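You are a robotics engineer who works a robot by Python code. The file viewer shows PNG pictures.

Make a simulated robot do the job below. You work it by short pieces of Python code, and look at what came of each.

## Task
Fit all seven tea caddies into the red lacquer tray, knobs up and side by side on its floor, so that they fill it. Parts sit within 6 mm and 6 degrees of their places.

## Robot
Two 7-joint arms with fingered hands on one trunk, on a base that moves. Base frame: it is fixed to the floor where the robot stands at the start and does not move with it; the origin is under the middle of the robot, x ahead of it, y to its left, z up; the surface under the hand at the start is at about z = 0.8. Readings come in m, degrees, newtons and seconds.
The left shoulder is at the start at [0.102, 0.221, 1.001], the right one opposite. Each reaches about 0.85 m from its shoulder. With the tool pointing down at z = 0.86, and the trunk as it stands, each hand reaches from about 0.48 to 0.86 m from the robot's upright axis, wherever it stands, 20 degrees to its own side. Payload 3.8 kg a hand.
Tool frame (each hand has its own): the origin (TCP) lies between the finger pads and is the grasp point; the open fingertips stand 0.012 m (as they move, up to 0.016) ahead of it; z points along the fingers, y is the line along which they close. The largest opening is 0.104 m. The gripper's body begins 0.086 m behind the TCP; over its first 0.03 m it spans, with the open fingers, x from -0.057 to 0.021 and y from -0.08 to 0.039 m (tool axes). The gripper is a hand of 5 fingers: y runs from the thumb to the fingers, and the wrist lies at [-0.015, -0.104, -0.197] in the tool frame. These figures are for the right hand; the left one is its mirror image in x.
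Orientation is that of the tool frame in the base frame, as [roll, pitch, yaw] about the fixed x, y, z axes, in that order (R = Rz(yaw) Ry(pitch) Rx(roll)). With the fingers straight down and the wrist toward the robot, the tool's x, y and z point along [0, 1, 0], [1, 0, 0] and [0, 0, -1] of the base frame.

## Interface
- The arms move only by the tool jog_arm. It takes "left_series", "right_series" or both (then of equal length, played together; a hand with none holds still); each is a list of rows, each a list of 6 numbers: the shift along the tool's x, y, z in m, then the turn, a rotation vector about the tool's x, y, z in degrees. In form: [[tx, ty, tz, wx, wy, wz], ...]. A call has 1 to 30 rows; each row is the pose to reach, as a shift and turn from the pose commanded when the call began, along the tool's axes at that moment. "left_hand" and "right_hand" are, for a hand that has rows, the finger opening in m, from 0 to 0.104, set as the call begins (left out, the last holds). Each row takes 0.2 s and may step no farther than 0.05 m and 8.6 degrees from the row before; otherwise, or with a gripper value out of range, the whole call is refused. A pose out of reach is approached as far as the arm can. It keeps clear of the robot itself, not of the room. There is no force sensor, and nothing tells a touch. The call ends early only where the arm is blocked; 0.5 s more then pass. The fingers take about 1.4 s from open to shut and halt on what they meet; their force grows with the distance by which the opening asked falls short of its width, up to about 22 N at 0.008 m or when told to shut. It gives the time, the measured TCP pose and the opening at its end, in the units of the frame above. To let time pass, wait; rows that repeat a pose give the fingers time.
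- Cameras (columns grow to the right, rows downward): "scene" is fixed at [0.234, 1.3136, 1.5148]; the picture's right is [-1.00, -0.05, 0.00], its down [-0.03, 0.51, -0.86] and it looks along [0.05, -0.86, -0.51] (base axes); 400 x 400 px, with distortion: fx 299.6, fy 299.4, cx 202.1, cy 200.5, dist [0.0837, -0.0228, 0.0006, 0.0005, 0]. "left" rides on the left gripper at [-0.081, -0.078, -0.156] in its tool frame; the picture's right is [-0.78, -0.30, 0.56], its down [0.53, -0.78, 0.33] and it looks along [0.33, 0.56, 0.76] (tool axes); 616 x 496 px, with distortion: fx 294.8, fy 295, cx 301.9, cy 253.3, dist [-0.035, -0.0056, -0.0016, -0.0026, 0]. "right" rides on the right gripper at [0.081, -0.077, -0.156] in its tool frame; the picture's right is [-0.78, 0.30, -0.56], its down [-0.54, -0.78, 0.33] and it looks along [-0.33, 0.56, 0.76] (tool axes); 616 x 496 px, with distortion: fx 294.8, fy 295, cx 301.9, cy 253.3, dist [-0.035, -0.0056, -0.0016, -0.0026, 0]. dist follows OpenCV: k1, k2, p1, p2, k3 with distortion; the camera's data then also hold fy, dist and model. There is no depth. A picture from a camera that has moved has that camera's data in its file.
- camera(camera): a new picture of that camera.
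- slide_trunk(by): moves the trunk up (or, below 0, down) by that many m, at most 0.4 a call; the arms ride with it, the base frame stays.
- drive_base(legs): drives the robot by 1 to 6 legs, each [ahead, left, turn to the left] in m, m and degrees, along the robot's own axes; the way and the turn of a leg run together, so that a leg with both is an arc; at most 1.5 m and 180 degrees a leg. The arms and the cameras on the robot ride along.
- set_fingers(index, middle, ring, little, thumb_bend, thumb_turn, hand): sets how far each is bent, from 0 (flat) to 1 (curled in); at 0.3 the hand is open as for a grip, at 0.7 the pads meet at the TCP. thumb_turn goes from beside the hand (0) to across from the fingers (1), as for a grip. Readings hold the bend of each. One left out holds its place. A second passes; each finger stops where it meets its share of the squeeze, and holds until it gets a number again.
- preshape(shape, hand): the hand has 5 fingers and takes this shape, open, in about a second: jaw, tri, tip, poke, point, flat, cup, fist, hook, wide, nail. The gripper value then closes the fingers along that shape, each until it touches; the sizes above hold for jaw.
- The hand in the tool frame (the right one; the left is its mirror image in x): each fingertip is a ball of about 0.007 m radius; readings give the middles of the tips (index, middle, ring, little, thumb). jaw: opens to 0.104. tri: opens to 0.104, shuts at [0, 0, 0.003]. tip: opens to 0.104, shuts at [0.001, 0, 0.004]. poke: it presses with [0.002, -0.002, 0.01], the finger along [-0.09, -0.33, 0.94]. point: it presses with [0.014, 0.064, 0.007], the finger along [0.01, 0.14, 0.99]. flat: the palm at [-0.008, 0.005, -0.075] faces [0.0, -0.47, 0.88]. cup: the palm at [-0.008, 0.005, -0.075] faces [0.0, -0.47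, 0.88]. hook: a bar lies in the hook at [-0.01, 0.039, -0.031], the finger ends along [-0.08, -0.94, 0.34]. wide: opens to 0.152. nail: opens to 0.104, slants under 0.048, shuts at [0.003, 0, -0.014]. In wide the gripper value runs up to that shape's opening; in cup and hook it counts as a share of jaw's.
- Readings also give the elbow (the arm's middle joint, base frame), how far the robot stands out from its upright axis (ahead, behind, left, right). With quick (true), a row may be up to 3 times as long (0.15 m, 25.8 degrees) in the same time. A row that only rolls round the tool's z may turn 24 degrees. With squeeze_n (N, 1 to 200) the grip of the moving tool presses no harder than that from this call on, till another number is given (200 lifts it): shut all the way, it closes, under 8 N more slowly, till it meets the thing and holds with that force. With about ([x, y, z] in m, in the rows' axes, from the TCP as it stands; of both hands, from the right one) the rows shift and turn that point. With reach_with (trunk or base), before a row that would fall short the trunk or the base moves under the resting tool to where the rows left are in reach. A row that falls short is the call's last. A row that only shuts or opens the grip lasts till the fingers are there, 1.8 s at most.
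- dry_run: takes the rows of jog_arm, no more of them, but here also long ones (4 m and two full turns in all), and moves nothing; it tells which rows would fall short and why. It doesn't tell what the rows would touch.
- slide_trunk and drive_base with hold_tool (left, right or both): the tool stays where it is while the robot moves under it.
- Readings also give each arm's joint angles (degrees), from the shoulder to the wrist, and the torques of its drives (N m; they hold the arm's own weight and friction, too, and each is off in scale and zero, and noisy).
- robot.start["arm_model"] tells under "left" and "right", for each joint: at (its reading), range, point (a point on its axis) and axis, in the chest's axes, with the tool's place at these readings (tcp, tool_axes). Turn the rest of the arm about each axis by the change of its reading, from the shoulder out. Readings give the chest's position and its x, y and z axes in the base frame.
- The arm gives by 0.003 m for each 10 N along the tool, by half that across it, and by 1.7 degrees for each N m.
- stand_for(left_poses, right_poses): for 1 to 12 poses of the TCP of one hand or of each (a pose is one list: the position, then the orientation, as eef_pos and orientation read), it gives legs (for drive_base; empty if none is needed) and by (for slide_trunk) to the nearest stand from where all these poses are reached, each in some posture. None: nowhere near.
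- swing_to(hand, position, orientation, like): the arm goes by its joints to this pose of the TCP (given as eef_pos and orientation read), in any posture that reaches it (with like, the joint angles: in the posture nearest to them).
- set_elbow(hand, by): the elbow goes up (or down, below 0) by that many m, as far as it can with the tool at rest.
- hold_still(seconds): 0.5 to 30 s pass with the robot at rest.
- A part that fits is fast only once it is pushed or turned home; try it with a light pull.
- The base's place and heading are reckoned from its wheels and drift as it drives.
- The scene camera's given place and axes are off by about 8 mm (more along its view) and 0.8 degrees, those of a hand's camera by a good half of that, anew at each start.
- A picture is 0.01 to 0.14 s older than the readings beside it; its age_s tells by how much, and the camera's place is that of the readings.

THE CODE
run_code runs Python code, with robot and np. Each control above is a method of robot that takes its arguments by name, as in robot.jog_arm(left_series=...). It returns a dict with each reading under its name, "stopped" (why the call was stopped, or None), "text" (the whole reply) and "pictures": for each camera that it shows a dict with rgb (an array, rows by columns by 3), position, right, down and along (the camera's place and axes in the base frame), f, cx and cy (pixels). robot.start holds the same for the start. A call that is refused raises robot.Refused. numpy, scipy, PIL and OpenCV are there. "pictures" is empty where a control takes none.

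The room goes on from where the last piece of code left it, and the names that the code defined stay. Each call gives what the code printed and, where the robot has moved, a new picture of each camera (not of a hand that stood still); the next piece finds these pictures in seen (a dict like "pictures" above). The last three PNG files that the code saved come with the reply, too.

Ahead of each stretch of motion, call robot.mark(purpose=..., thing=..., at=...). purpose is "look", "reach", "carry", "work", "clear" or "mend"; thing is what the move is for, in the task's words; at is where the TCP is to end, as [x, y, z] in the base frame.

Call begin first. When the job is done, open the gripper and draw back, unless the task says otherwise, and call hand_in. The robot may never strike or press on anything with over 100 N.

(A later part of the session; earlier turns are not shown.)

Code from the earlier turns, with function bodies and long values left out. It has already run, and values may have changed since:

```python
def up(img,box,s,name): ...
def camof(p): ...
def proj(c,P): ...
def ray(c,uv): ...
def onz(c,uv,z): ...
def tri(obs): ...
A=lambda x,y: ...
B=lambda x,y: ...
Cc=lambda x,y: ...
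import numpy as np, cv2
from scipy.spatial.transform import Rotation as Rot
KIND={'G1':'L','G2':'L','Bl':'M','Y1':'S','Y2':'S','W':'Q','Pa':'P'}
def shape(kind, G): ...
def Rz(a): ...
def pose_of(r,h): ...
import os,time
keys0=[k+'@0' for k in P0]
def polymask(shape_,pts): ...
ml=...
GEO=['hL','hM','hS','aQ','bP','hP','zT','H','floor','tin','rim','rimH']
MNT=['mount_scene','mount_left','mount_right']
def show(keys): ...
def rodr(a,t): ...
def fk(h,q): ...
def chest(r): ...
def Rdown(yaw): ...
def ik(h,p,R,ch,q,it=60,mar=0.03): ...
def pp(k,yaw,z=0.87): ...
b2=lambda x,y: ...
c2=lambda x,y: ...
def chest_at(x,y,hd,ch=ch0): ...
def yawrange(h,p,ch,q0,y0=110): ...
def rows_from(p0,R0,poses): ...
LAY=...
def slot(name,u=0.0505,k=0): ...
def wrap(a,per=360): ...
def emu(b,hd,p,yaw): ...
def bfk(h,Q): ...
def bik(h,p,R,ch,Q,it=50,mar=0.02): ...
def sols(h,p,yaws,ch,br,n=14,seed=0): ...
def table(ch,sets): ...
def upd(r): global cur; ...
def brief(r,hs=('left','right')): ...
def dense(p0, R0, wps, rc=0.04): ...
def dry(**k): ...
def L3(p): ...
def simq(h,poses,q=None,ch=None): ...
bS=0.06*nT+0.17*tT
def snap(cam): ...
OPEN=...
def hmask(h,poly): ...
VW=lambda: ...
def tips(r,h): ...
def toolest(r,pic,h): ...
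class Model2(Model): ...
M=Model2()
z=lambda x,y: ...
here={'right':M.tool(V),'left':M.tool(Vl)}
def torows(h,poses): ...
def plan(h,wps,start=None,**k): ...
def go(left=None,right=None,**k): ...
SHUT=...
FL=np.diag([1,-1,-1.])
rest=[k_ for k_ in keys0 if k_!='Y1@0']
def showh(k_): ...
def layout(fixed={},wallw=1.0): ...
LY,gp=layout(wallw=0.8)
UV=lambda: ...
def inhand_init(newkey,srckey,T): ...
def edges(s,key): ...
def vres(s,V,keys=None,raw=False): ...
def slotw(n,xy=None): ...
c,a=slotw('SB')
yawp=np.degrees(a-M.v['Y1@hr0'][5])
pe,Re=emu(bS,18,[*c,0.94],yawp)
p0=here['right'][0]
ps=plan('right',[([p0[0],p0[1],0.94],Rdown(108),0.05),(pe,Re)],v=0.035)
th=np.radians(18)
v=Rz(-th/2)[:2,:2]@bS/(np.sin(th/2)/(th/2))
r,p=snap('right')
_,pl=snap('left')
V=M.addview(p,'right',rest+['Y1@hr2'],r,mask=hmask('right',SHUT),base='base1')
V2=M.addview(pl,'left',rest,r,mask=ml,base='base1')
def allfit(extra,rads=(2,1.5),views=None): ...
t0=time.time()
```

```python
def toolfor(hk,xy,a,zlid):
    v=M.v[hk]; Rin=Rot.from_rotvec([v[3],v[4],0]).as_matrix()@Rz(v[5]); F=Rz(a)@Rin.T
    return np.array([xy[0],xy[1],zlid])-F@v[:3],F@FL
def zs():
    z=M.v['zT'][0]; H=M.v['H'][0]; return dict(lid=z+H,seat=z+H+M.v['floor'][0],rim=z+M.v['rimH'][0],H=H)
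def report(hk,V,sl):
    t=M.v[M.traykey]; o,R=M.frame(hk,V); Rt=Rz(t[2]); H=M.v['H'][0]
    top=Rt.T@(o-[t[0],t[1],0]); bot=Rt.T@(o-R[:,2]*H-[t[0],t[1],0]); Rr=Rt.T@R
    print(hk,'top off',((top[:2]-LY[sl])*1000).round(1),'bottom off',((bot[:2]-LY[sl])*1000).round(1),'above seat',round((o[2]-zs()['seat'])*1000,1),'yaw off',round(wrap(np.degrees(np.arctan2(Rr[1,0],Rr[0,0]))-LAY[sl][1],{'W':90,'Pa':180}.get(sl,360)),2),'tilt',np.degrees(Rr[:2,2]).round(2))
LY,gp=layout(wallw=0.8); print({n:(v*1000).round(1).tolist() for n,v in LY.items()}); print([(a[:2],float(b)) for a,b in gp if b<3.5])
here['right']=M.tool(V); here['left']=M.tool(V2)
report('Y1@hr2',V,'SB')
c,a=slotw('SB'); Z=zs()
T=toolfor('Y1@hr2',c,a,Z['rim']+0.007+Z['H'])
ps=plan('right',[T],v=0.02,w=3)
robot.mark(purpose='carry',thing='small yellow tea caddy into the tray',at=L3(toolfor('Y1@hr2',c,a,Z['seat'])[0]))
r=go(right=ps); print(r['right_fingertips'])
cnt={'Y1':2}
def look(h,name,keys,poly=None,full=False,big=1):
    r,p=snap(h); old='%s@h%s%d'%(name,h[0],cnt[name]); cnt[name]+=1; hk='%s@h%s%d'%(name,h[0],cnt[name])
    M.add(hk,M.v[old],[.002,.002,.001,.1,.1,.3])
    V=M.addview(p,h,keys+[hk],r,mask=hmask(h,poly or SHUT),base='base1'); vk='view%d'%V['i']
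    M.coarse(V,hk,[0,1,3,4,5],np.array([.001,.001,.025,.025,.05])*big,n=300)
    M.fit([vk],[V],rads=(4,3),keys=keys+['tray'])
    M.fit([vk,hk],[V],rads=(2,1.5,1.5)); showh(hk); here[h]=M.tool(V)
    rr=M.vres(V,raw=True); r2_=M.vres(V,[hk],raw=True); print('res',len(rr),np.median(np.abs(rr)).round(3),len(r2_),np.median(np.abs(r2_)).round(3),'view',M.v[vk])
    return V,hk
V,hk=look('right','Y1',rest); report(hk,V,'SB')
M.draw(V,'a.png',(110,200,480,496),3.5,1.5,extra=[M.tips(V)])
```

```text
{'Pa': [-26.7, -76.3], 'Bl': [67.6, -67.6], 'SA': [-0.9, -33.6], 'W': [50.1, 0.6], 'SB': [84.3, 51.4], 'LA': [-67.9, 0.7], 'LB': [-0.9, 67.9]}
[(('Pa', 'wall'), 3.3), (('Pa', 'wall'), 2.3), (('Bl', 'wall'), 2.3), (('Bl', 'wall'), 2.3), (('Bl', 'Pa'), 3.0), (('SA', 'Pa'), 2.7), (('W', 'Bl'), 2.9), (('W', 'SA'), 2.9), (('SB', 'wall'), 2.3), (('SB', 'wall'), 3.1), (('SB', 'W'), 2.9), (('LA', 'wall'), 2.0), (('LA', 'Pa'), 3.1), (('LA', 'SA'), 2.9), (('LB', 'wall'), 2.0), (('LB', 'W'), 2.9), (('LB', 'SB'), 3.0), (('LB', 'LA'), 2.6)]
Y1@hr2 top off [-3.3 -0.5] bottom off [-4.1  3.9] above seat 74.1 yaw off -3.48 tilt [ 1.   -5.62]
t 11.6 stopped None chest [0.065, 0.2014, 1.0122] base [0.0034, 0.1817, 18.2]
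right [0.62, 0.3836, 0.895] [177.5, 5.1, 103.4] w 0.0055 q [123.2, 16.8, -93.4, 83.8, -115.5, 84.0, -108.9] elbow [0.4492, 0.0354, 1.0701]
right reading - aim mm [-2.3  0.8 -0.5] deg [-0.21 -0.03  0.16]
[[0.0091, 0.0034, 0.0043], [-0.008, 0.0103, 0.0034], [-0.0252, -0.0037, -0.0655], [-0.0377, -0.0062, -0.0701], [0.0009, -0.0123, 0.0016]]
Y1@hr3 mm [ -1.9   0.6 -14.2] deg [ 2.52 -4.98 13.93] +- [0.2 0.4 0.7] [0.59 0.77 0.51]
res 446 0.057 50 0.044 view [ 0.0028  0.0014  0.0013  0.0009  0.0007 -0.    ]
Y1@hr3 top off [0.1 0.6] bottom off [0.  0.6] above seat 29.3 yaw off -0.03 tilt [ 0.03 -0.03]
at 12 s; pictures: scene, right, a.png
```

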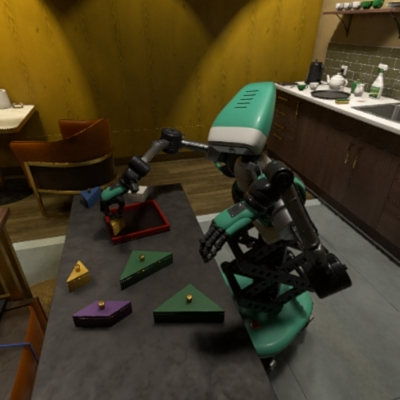

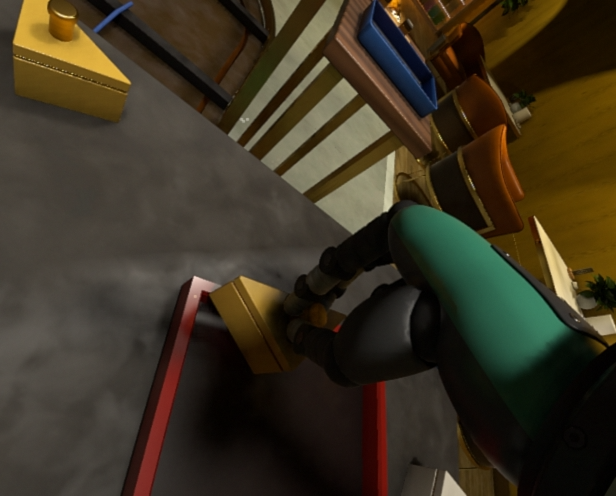

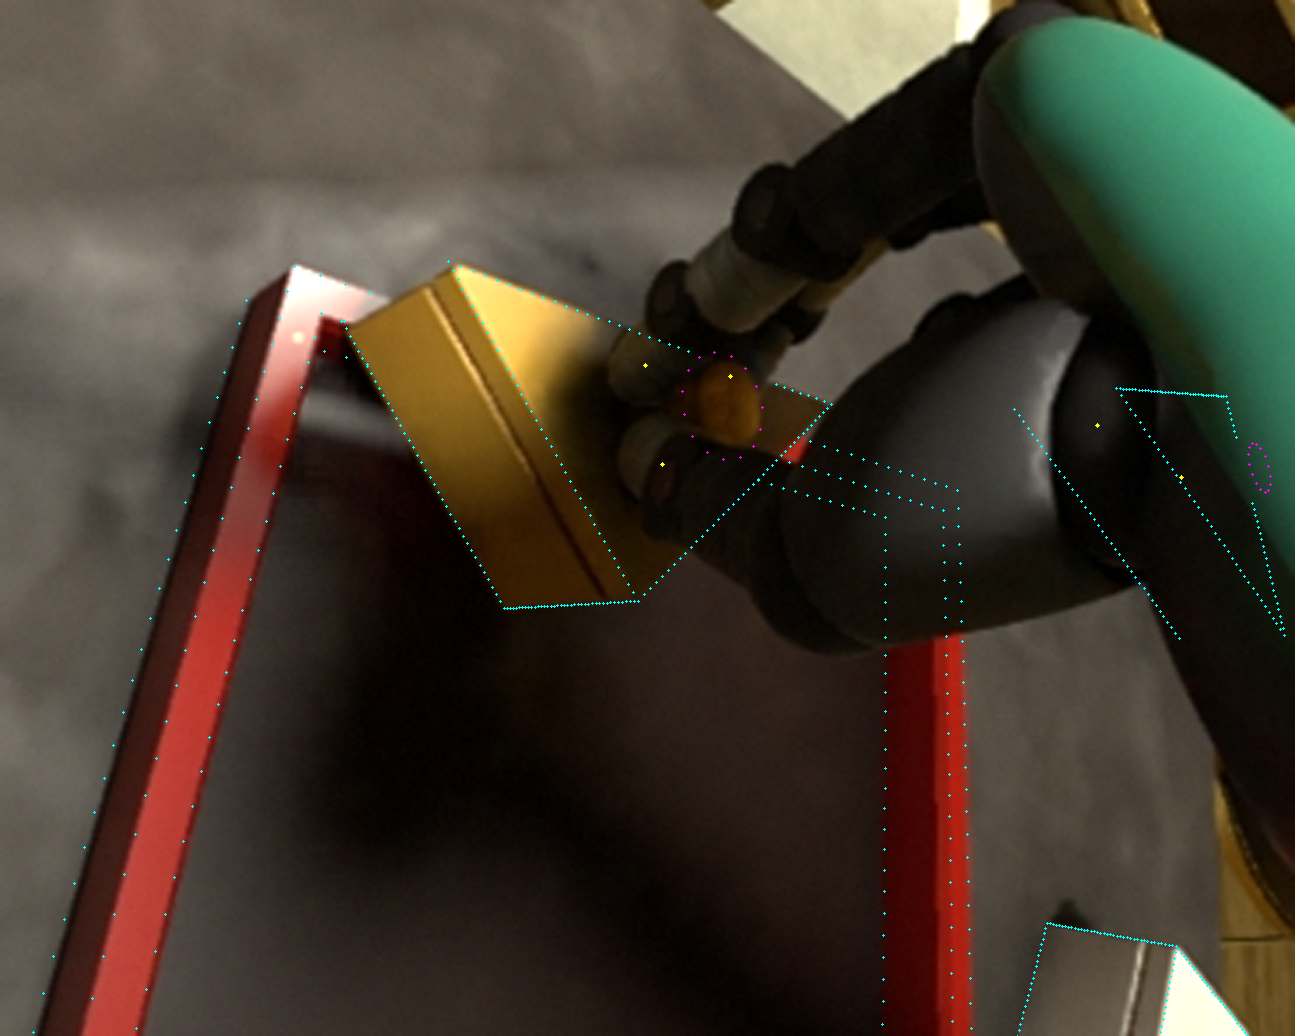

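```python
def lower(h,hk,sl,dz=0.0,v=0.012,xy=None,da=0):
    c,a=slotw(sl,xy); a+=da
    cur_yaw=np.arctan2(*(here[h][1]@FL)[[1,0],0])+M.v[hk][5]; per={'W':90,'Pa':180}.get(sl,360)
    a=cur_yaw+np.radians(wrap(np.degrees(a-cur_yaw),per))
    T=toolfor(hk,c,a,zs()['seat']+dz); p0=here[h][0]
    Tm=(np.array([T[0][0],T[0][1],p0[2]-min(0.004,(p0[2]-T[0][2])/2)]),T[1],0.002)
    return plan(h,[Tm,T],v=v,w=1.5)
r=go(right=lower('right',hk,'SB',-0.0003)); print(r['right_fingertips'])
V,hk=look('right','Y1',rest); report(hk,V,'SB')
M.draw(V,'a.png',(110,200,480,496),3.5,1.5,extra=[M.tips(V)])
```

```text
t 12.8 stopped None chest [0.0638, 0.2004, 1.0135] base [0.0034, 0.1817, 18.2]
right [0.62, 0.3827, 0.8668] [177.5, 5.1, 103.4] w 0.0063 q [121.0, 17.3, -95.1, 85.1, -117.7, 82.1, -106.8] elbow [0.4557, 0.0369, 1.0555]
right reading - aim mm [-2.4 -0.2  1.9] deg [-0.12 -0.    0.09]
[[0.0091, 0.0021, 0.0033], [-0.0095, 0.0102, 0.0036], [-0.0252, -0.0037, -0.0655], [-0.0377, -0.0062, -0.0701], [0.0002, -0.0107, 0.0022]]
Y1@hr4 mm [ -2.3   0.4 -14. ] deg [ 3.95 -4.41 13.6 ] +- [0.2 0.4 0.7] [0.8  1.2  0.89]
res 439 0.083 35 0.036 view [ 0.0004 -0.0002 -0.0008  0.0013  0.0002  0.0006]
Y1@hr4 top off [ 0.2 -0.5] bottom off [-1.  -0.7] above seat 2.2 yaw off -0.54 tilt [1.54 0.33]
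at 13 s; pictures: scene, right, a.png
```

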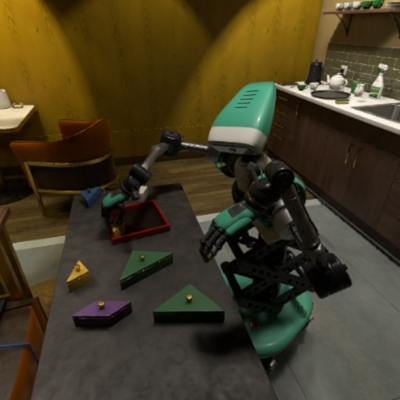

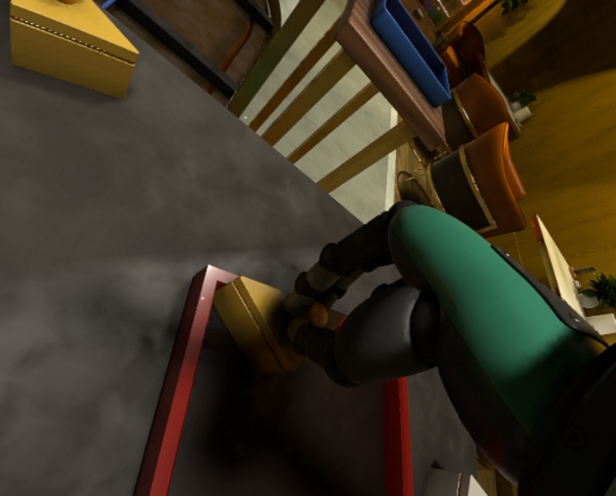

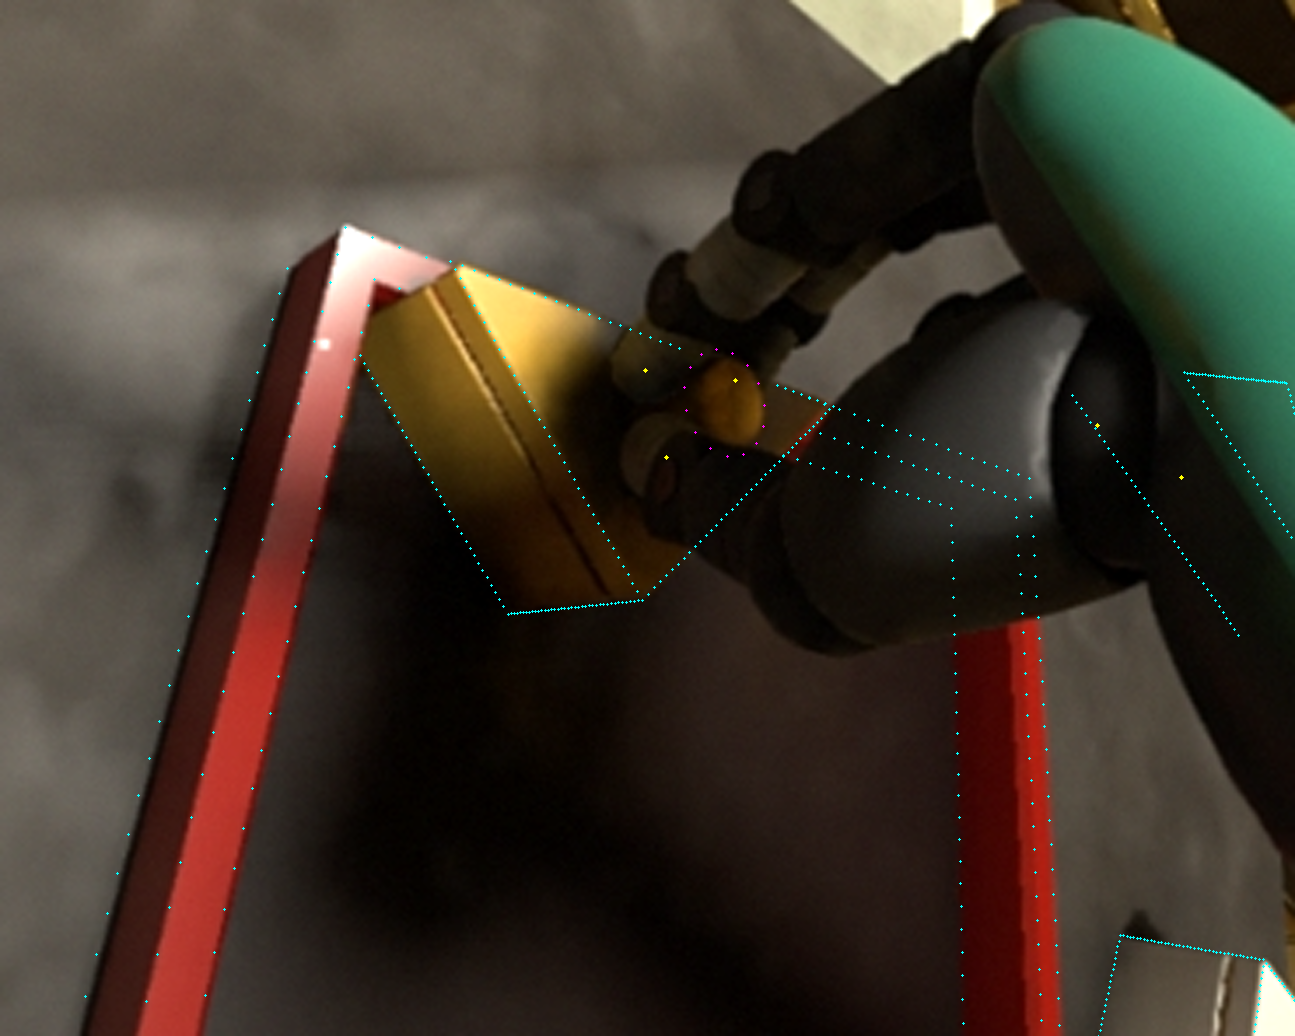

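```python
robot.mark(purpose='clear',thing='small yellow tea caddy',at=L3(here['right'][0]+[0,0,0.05]))
r=go(right=[here['right']],right_hand=0.036,squeeze_n=200); print(r['right_fingertips'])
M.pr['floor']=(np.array([0.008]),np.array([0.003])); M.v['floor'][0]=0.008
def placed(h,name,hk,Vprev,keys):
    o,R=M.frame(hk,Vprev); nk=name+'@t'; M.add(nk,[o[0],o[1],np.arctan2(R[1,0],R[0,0])],[.01,.01,.2])
    r,p=snap(h); V=M.addview(p,h,keys+[nk],r,mask=hmask(h,OPEN),base='base1'); vk='view%d'%V['i']
    M.fit([vk],[V],rads=(4,3),keys=keys+['tray'])
    M.coarse(V,nk,[0,1,2],[.001,.001,.03],n=150)
    M.fit([vk,nk],[V],rads=(2,1.5)); here[h]=M.tool(V); return V
V=placed('right','Y1',hk,V,rest); report('Y1@t',V,'SB')
M.draw(V,'a.png',(110,200,480,496),3.5,1.8,extra=[M.tips(V)])
state=rest+['Y1@t']
k=M.v['Bl@0']; p0=here['right'][0]
ps=plan('right',[([p0[0],p0[1],0.925],Rdown(103),0.035),([k[0],k[1],0.925],Rdown(100),0.02),([k[0],k[1],0.90],Rdown(100))],v=0.045)
dry(right=ps); print(len(ps)); print(simq('right',ps)[0][-1])
```

```text
t 14.5 stopped None chest [0.0642, 0.2005, 1.0133] base [0.0034, 0.1817, 18.2]
right [0.6216, 0.3828, 0.8666] [177.5, 5.1, 103.3] w 0.0379 q [121.0, 17.3, -95.1, 85.1, -117.7, 82.1, -106.8] elbow [0.4557, 0.0369, 1.0555]
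right reading - aim mm [-0.9 -0.1 -0.5] deg [-0.01  0.04  0.13]
[[0.0076, 0.0251, 0.0042], [-0.0097, 0.0247, 0.0038], [-0.0247, -0.0061, -0.0573], [-0.0363, -0.0081, -0.0624], [0.0006, -0.0271, 0.0032]]
Y1@t top off [-0.4 -0.6] bottom off [-0.4 -0.6] above seat 0.0 yaw off 0.05 tilt [0. 0.]
every row is in reach
right fingertips at the last pose, as now bent (base frame): [[0.843, 0.142, 0.895], [0.846, 0.126, 0.895], [0.819, 0.104, 0.956], [0.819, 0.092, 0.961], [0.793, 0.125, 0.896]]
12
(True, array([ 118.,   39.,  -89.,   59., -105.,   67., -150.]), array([ 0.448, -0.078,  1.04 ]))
at 15 s; pictures: scene, right, a.png
```

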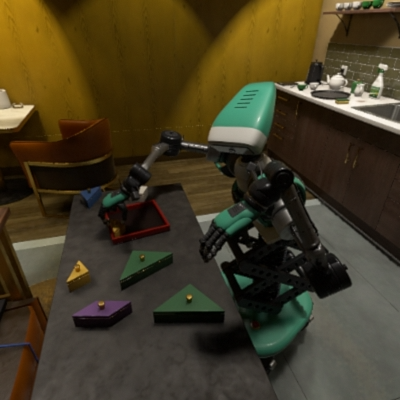

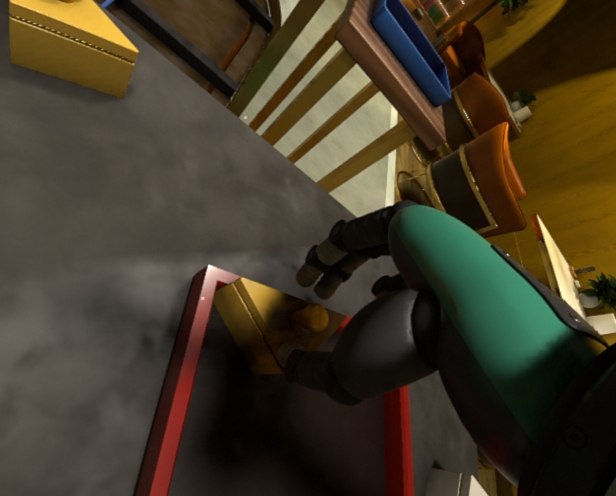

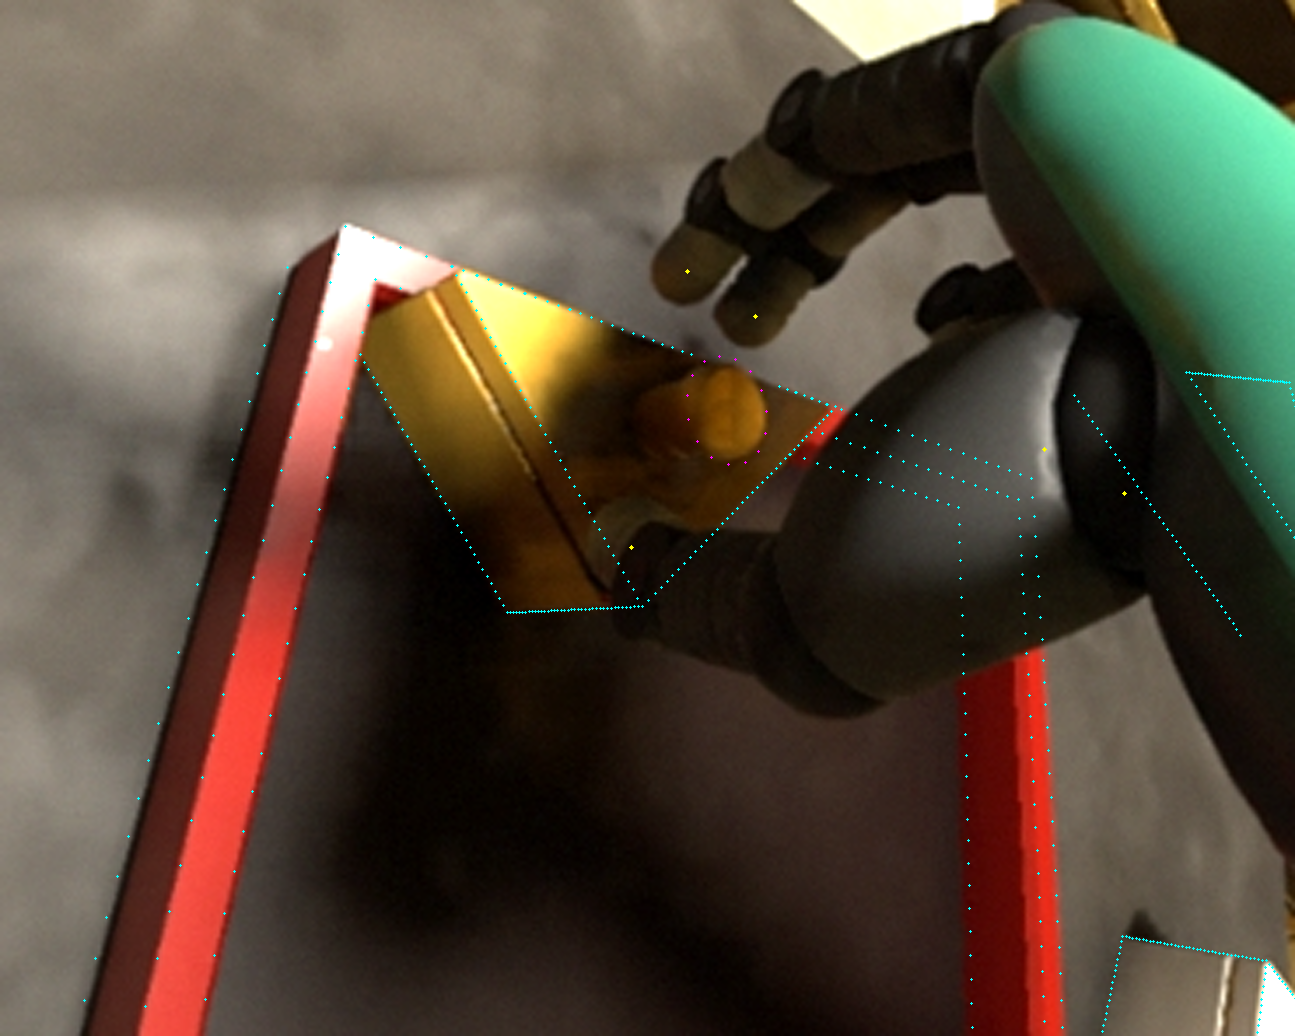

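```python
robot.mark(purpose='reach',thing='blue tea caddy',at=L3([k[0],k[1],0.861]))
r=go(right=ps)
def lookopen(h,keys,okeys=None):
    r,p=snap(h); V=M.addview(p,h,keys,r,mask=hmask(h,OPEN),base='base1'); vk='view%d'%V['i']
    M.fit([vk],[V],rads=(5,4,3,2)); print('view',M.v[vk]); return V
V=lookopen('right',state)
allfit([],rads=(2.5,1.5)); show(GEO+MNT+['base1','tray@0','Bl@0','Y1@t']); report('Y1@t',V,'SB')
here['right']=M.tool(V); print(here['right'][0],ps[-1][0])
M.draw(V,'a.png',(170,140,480,450),4,1.5,extra=[M.tips(V)])
```

```text
t 17.4 stopped None chest [0.0641, 0.2004, 1.0134] base [0.0034, 0.1818, 18.2]
right [0.8204, 0.1287, 0.8998] [-180.0, -0.3, 100.6] w 0.0374 q [117.4, 40.3, -87.0, 59.9, -105.9, 67.6, -150.6] elbow [0.4468, -0.0801, 1.0367]
right reading - aim mm [-0.8 -1.2 -0.2] deg [0.3  0.05 0.6 ]
view [-0.0002 -0.0003  0.0002 -0.0014  0.0009  0.0019]
hL [0.1964] +- [0.0005]
hM [0.1389] +- [0.0004]
hS [0.0965] +- [0.0002]
aQ [0.0693] +- [0.0001]
bP [0.0975] +- [0.0008]
hP [0.0481] +- [0.0005]
zT [0.7998] +- [0.0008]
H [0.0448] +- [0.0002]
floor [0.0079] +- [0.0007]
tin [0.2058] +- [0.0004]
rim [0.008] +- [0.]
rimH [0.0291] +- [0.0002]
mount_scene [-0.0006  0.0034 -0.0001 -0.0034  0.0004  0.0033] +- [0.0028 0.0033 0.0032 0.004  0.0034 0.0041]
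mount_left [ 0.0067 -0.0013  0.007  -0.0017  0.0012  0.0009] +- [0.0016 0.0014 0.0018 0.0013 0.0011 0.0013]
mount_right [-0.005   0.0006  0.0033 -0.0045 -0.0022  0.0046] +- [0.0013 0.001  0.0015 0.0006 0.0006 0.001 ]
base1 [ 0.0013  0.0014 -0.0033] +- [0.0008 0.0008 0.001 ]
tray@0 [0.5718 0.2964 0.4787] +- [0.001  0.0009 0.002 ]
Bl@0 [ 0.8218  0.1307 -1.6552] +- [0.001  0.001  0.0025]
Y1@t [0.6231 0.3803 2.05  ] +- [0.0012 0.001  0.0033]
Y1@t top off [-0.1 -0.6] bottom off [-0.1 -0.6] above seat 0.0 yaw off 0.03 tilt [0. 0.]
[0.8203 0.1293 0.901 ] [0.8212 0.1299 0.9   ]
at 17 s; pictures: scene, right, a.png
```

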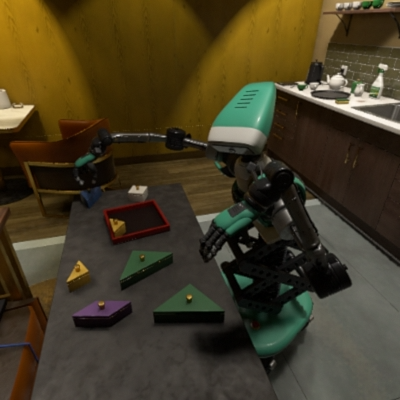

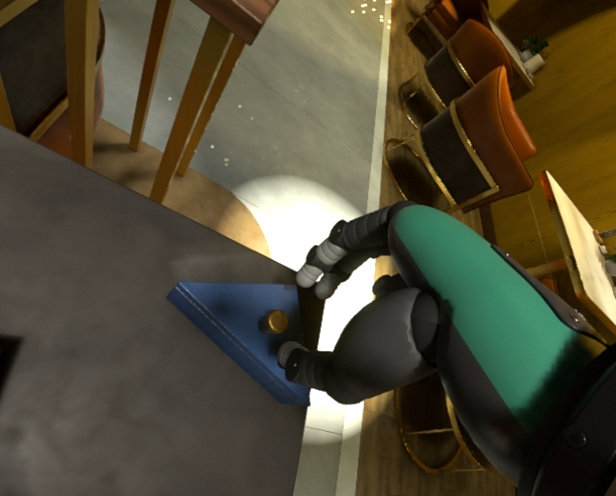

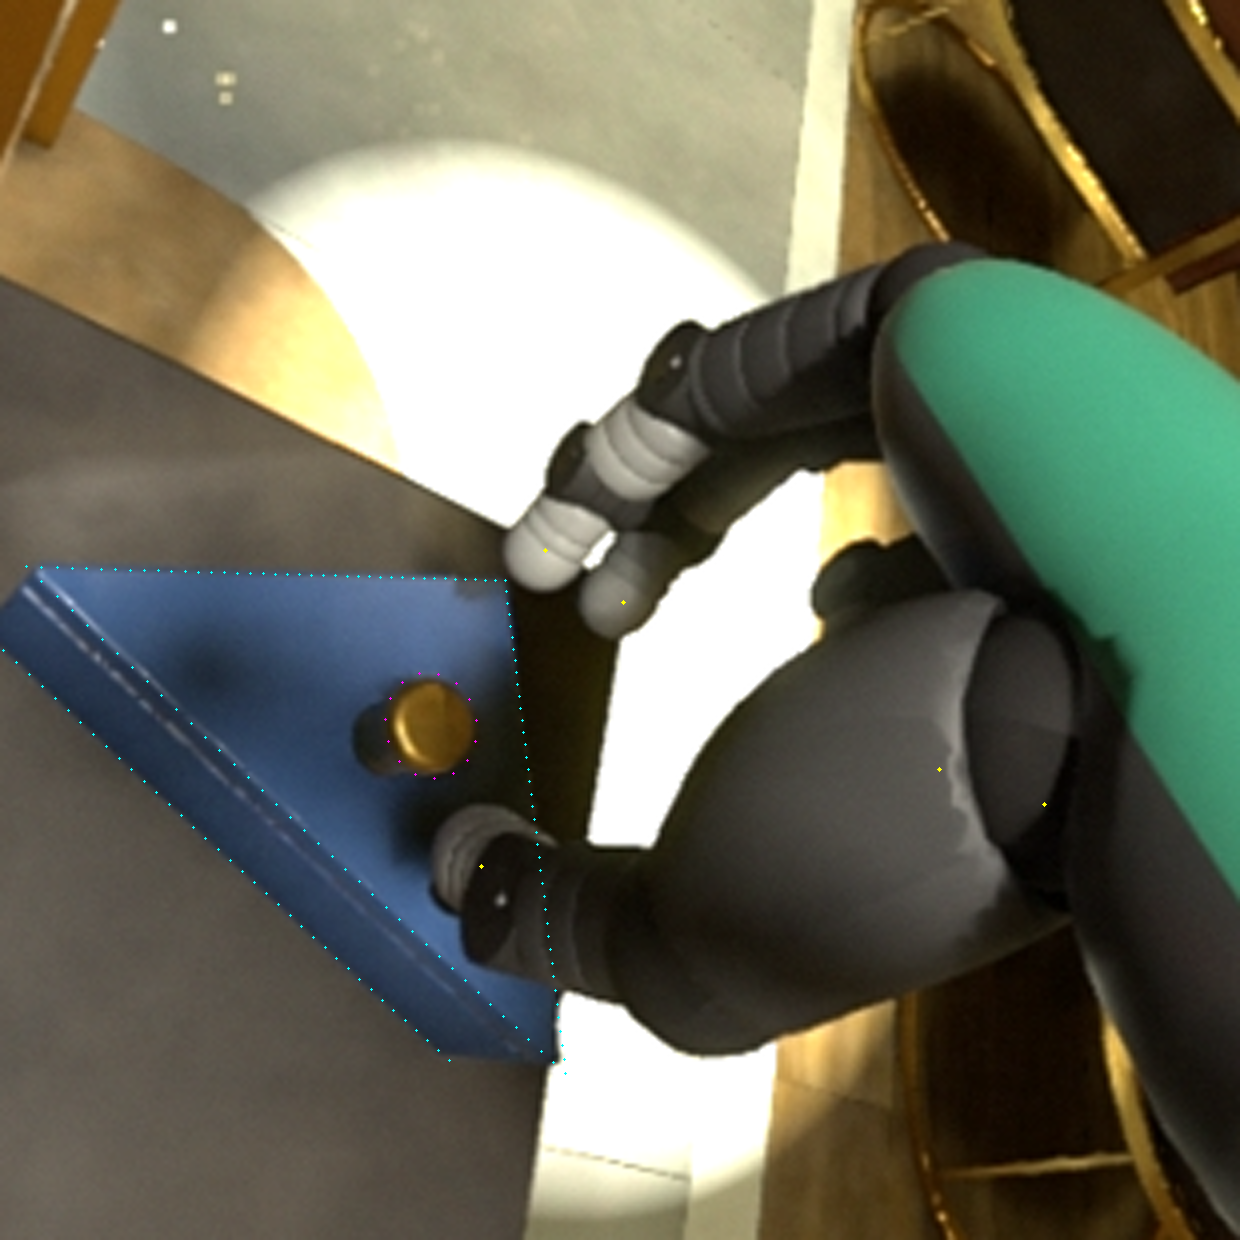

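```python
def descend(h,name,yaw,dz=0.0155):
    k=M.v[name+'@0']; lid=zs()['lid']
    return plan(h,[([k[0],k[1],lid+0.035],Rdown(yaw)),([k[0],k[1],lid+dz],Rdown(yaw))],v=0.02)
r=go(right=descend('right','Bl',100))
r=go(right=[here['right']],right_hand=0.003); print(r['right_fingertips'])
def grasped(h,name,keys):
    r,p=snap(h); hk='%s@h%s0'%(name,h[0]); cnt[name]=0
    inhand_init(hk,name+'@0',here[h])
    V=M.addview(p,h,keys+[hk],r,mask=hmask(h,SHUT),base='base1'); vk='view%d'%V['i']; V['use']=False
    M.fit([vk],[V],rads=(4,3,2),keys=keys+['tray'])
    y0=M.v[hk][5]
    M.coarse(V,hk,[0,1,3,4,5],[.003,.003,.03,.03,.1]); M.fit([hk],[V],rads=(2,1.5,1.5)); showh(hk); print('turned',np.degrees(M.v[hk][5]-y0).round(1))
    return V,hk
state=[k_ for k_ in state if k_!='Bl@0']
V,hk=grasped('right','Bl',state)
M.draw(V,'a.png',(170,140,480,450),4,1.5,extra=[M.tips(V)])
```

```text
t 18.5 stopped None chest [0.0643, 0.2004, 1.0133] base [0.0034, 0.1818, 18.2]
right [0.8227, 0.1309, 0.8575] [-179.9, 0.3, 100.1] w 0.0374 q [113.9, 40.6, -88.3, 61.1, -108.0, 64.0, -148.0] elbow [0.4504, -0.085, 1.0211]
right reading - aim mm [ 0.9  0.2 -2.5] deg [-0.31  0.05  0.1 ]
t 21.1 stopped None chest [0.0644, 0.201, 1.0129] base [0.0034, 0.1818, 18.2]
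right [0.8222, 0.1294, 0.8592] [-179.9, 0.3, 100.1] w 0.0074 q [113.9, 40.8, -88.2, 61.4, -108.0, 64.1, -147.9] elbow [0.4504, -0.085, 1.0211]
right reading - aim mm [ 0.4 -1.3 -0.8] deg [-0.31  0.05  0.1 ]
[[0.0073, 0.0107, 0.0038], [-0.0088, 0.0068, 0.0031], [-0.0247, -0.0061, -0.0646], [-0.0376, -0.0061, -0.0697], [0.0004, -0.0111, 0.0025]]
Bl@hr0 mm [  0.9  -2.1 -14. ] deg [  0.85  -1.27 165.08] +- [0.1 0.2 0.4] [0.23 0.44 0.24]
turned -0.1
at 21 s; pictures: scene, right, a.png
```

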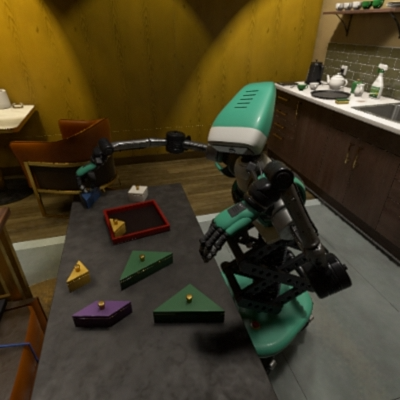

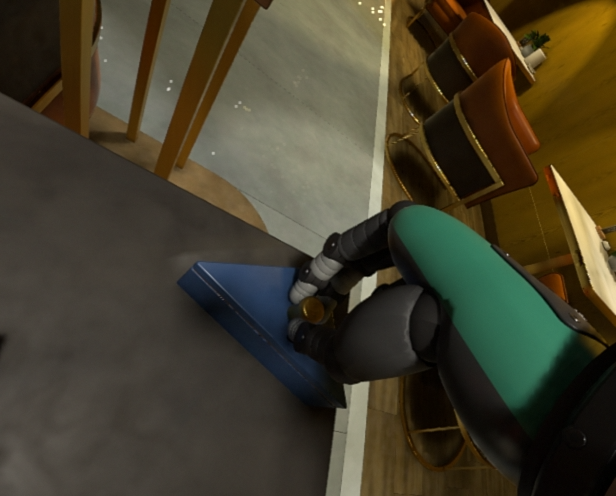

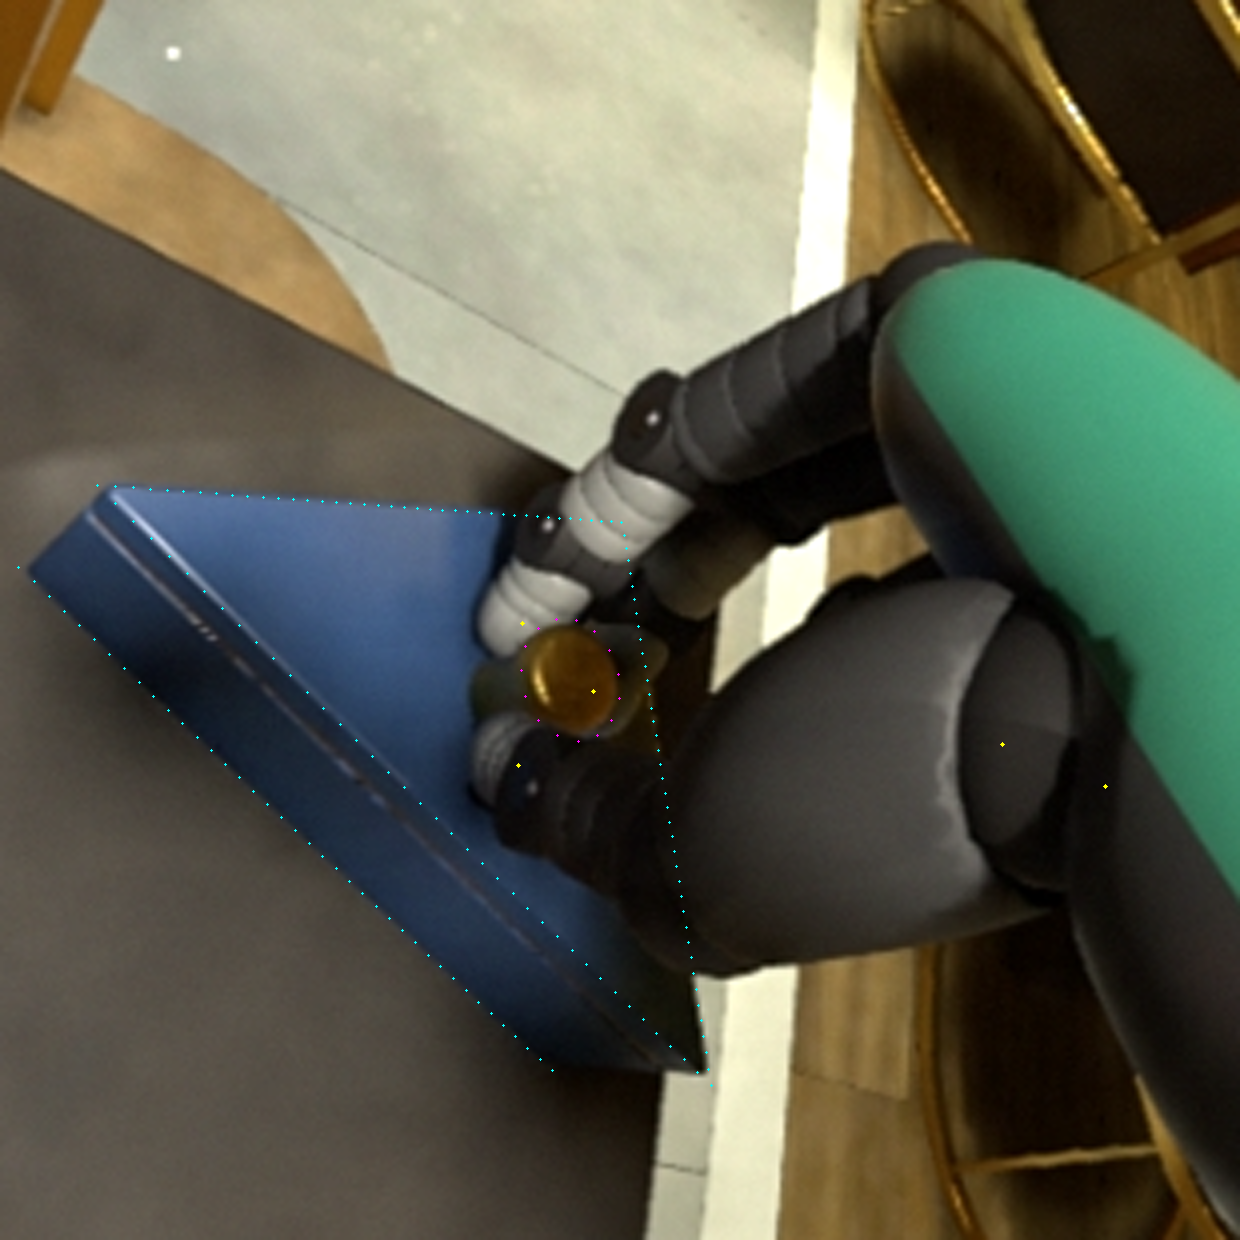

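```python
def carry(h,hk,sl,zc=None,hov=0.012,v=0.035,w=5,via=None):
    c,a=slotw(sl); Z=zs(); p0,R0=here[h]
    cur_yaw=np.arctan2(*(R0@FL)[[1,0],0])+M.v[hk][5]; per={'W':90,'Pa':180}.get(sl,360)
    a=cur_yaw+np.radians(wrap(np.degrees(a-cur_yaw),per))
    T=toolfor(hk,c,a,Z['seat']+hov+Z['H'])
    if zc is None: w_=[([p0[0],p0[1],T[0][2]],R0,0.04),T]
    else: w_=[([p0[0],p0[1],zc],R0,0.045)]+(via or [])+[([T[0][0],T[0][1],zc],T[1],0.02),T]
    return plan(h,w_,v=v,w=w),toolfor(hk,c,a,Z['seat'])[0]
LY,gp=layout(wallw=0.8)
ps,at=carry('right',hk,'Bl'); dry(right=ps); print(len(ps))
robot.mark(purpose='carry',thing='blue tea caddy into the tray',at=L3(at))
r=go(right=ps); print(r['right_fingertips'])
V,hk=look('right','Bl',state,big=2); report(hk,V,'Bl')
M.draw(V,'a.png',(0,100,480,496),2.7,1.5,extra=[M.tips(V)])
```

```text
every row is in reach
right fingertips at the last pose, as now bent (base frame): [[0.672, 0.275, 0.918], [0.667, 0.259, 0.919], [0.653, 0.245, 0.987], [0.652, 0.233, 0.992], [0.65, 0.269, 0.918]]
10
t 23.5 stopped None chest [0.0644, 0.201, 1.0129] base [0.0034, 0.1817, 18.2]
right [0.6596, 0.2697, 0.9211] [179.2, 1.3, 87.4] w 0.0059 q [124.3, 32.7, -90.6, 90.7, -114.4, 90.7, -103.5] elbow [0.453, -0.0453, 1.0689]
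right reading - aim mm [-1.3  2.7 -2.1] deg [-0.03  0.05  0.06]
[[0.008, 0.01, 0.0038], [-0.0088, 0.0068, 0.0031], [-0.0252, -0.0044, -0.0664], [-0.0366, -0.0061, -0.0704], [-0.0006, -0.0099, 0.0034]]
Bl@hr1 mm [  0.5  -1.6 -13.8] deg [  1.89  -3.25 169.94] +- [0.1 0.3 0.6] [0.25 0.52 0.24]
res 371 0.102 75 0.074 view [ 0.0003 -0.0006  0.0002  0.0013 -0.0007  0.0003]
Bl@hr1 top off [1.4 1.8] bottom off [1.5 3.5] above seat 54.8 yaw off 4.67 tilt [-0.13 -2.17]
at 24 s; pictures: scene, right, a.png
```

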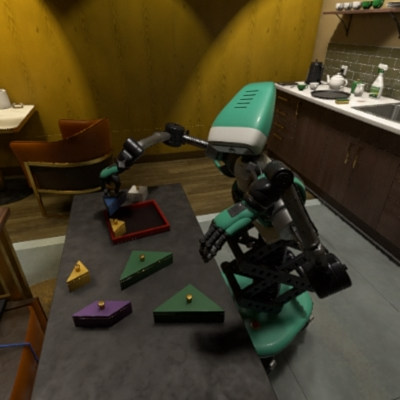

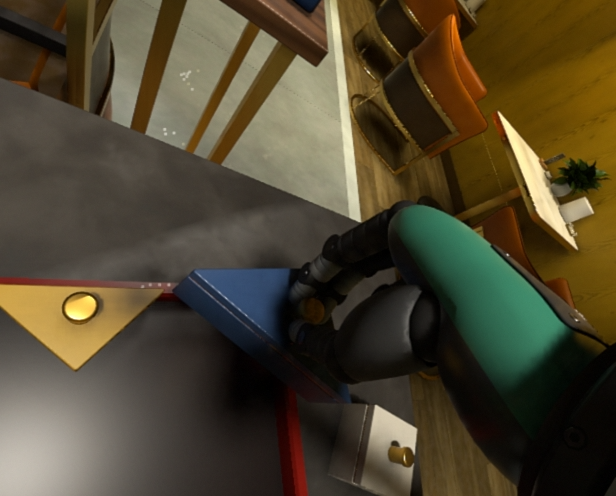

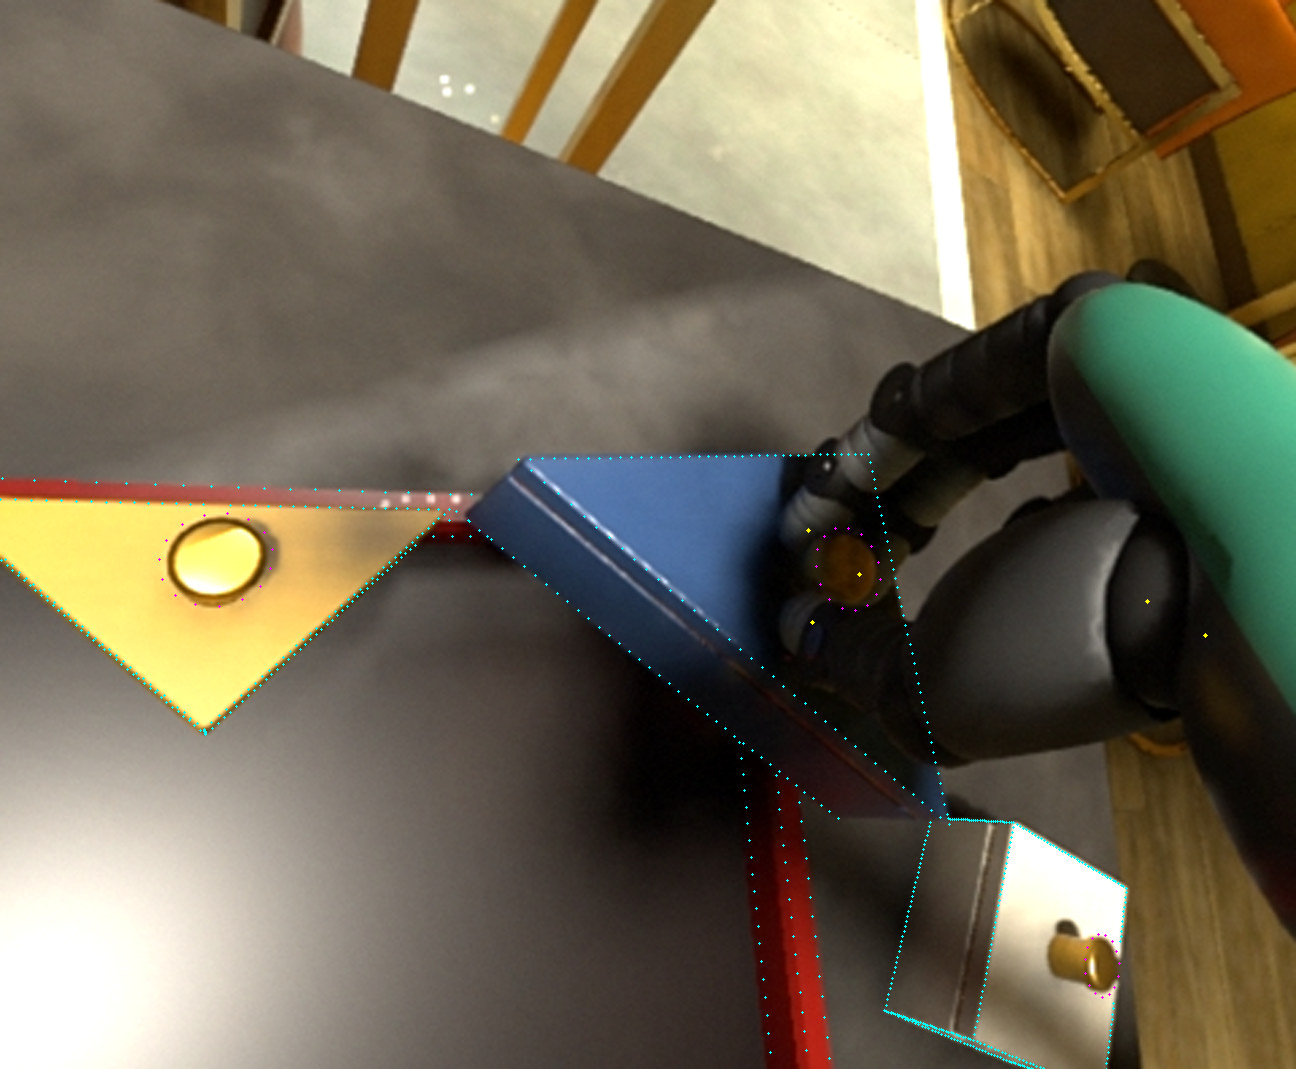

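```python
def align(h,hk,sl,above,above2=None,xy=None,v=0.015,w=2.5):
    c,a=slotw(sl,xy); Z=zs(); p0,R0=here[h]
    cur_yaw=np.arctan2(*(R0@FL)[[1,0],0])+M.v[hk][5]; per={'W':90,'Pa':180}.get(sl,360)
    a=cur_yaw+np.radians(wrap(np.degrees(a-cur_yaw),per))
    T=toolfor(hk,c,a,Z['seat']+above); w_=[(T[0],T[1],0.002)]
    if above2 is not None: w_.append(toolfor(hk,c,a,Z['seat']+above2))
    return plan(h,w_,v=v,w=w)
r=go(right=align('right',hk,'Bl',0.047,0.028)); print(r['right_fingertips'])
V,hk=look('right','Bl',state); report(hk,V,'Bl')
M.draw(V,'a.png',(0,100,480,496),2.7,1.8,extra=[M.tips(V)])
```

```text
t 25.0 stopped None chest [0.0642, 0.2011, 1.013] base [0.0034, 0.1818, 18.2]
right [0.6603, 0.2654, 0.8954] [178.3, 3.4, 82.5] w 0.0041 q [122.9, 30.9, -93.0, 90.7, -116.9, 92.9, -98.2] elbow [0.4492, -0.038, 1.0647]
right reading - aim mm [-0.9 -2.6  1.3] deg [-0.12  0.21  0.05]
[[0.0095, 0.0108, 0.0044], [-0.0089, 0.0049, 0.0028], [-0.0252, -0.0044, -0.0664], [-0.0366, -0.0061, -0.0704], [0.0001, -0.0107, 0.0037]]
Bl@hr2 mm [  1.8  -2.  -14.2] deg [  1.39  -5.84 169.36] +- [0.1 0.3 0.6] [0.25 0.48 0.22]
res 383 0.132 74 0.054 view [0.001  0.0011 0.0011 0.0003 0.0007 0.0003]
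Bl@hr2 top off [0.7 0.7] bottom off [2.  2.2] above seat 29.8 yaw off -0.62 tilt [-1.65 -1.93]
at 25 s; pictures: scene, right, a.png
```

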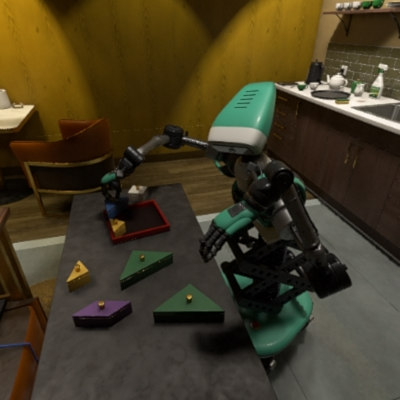

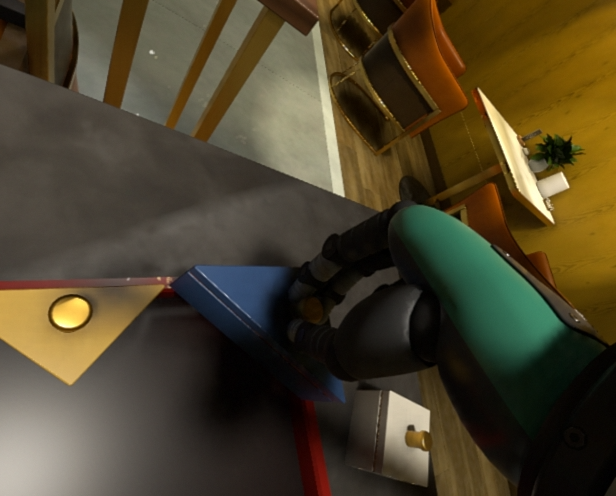

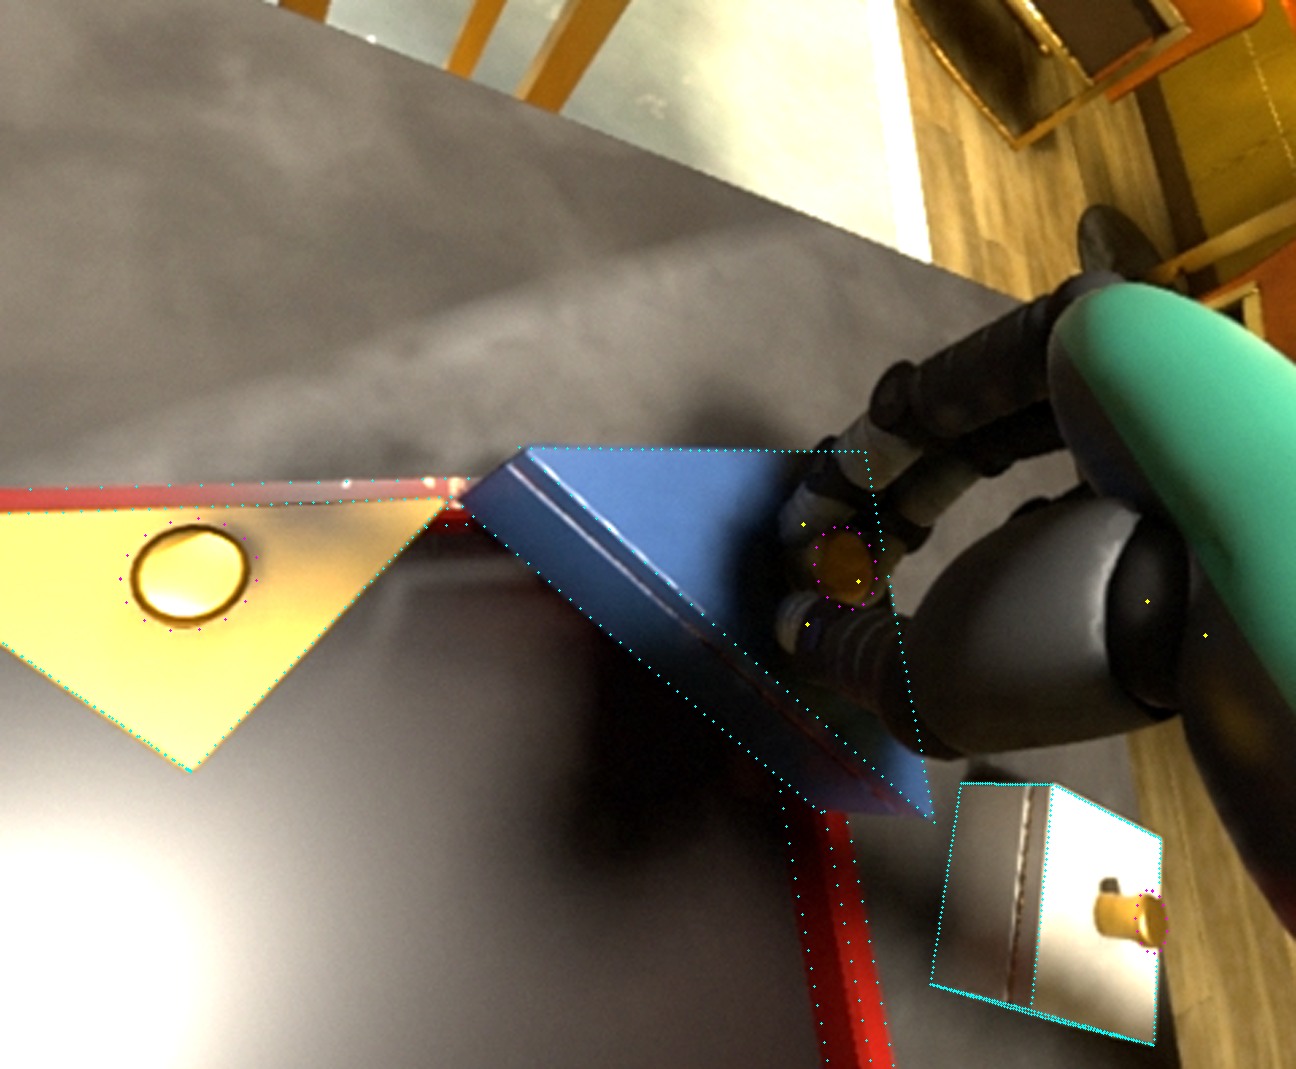

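```python
time.sleep(1.0)
V,hk=look('right','Bl',state); report(hk,V,'Bl')
r=robot.dry_run(right_series=[[0,0,0,0,0,0]]); print(r['text'])
```

```text
Bl@hr3 mm [  1.7  -2.1 -14.4] deg [  1.39  -5.75 169.32] +- [0.1 0.3 0.6] [0.27 0.51 0.23]
res 369 0.134 67 0.067 view [0.0011 0.0012 0.0012 0.0003 0.0007 0.0004]
Bl@hr3 top off [0.8 0.6] bottom off [2.  2.1] above seat 29.6 yaw off -0.66 tilt [-1.59 -1.86]
every row is in reach
right fingertips at the last pose, as now bent (base frame): [[0.672, 0.274, 0.89], [0.664, 0.257, 0.892], [0.651, 0.246, 0.962], [0.648, 0.235, 0.967], [0.649, 0.268, 0.891]]
at 25 s; pictures: scene
```

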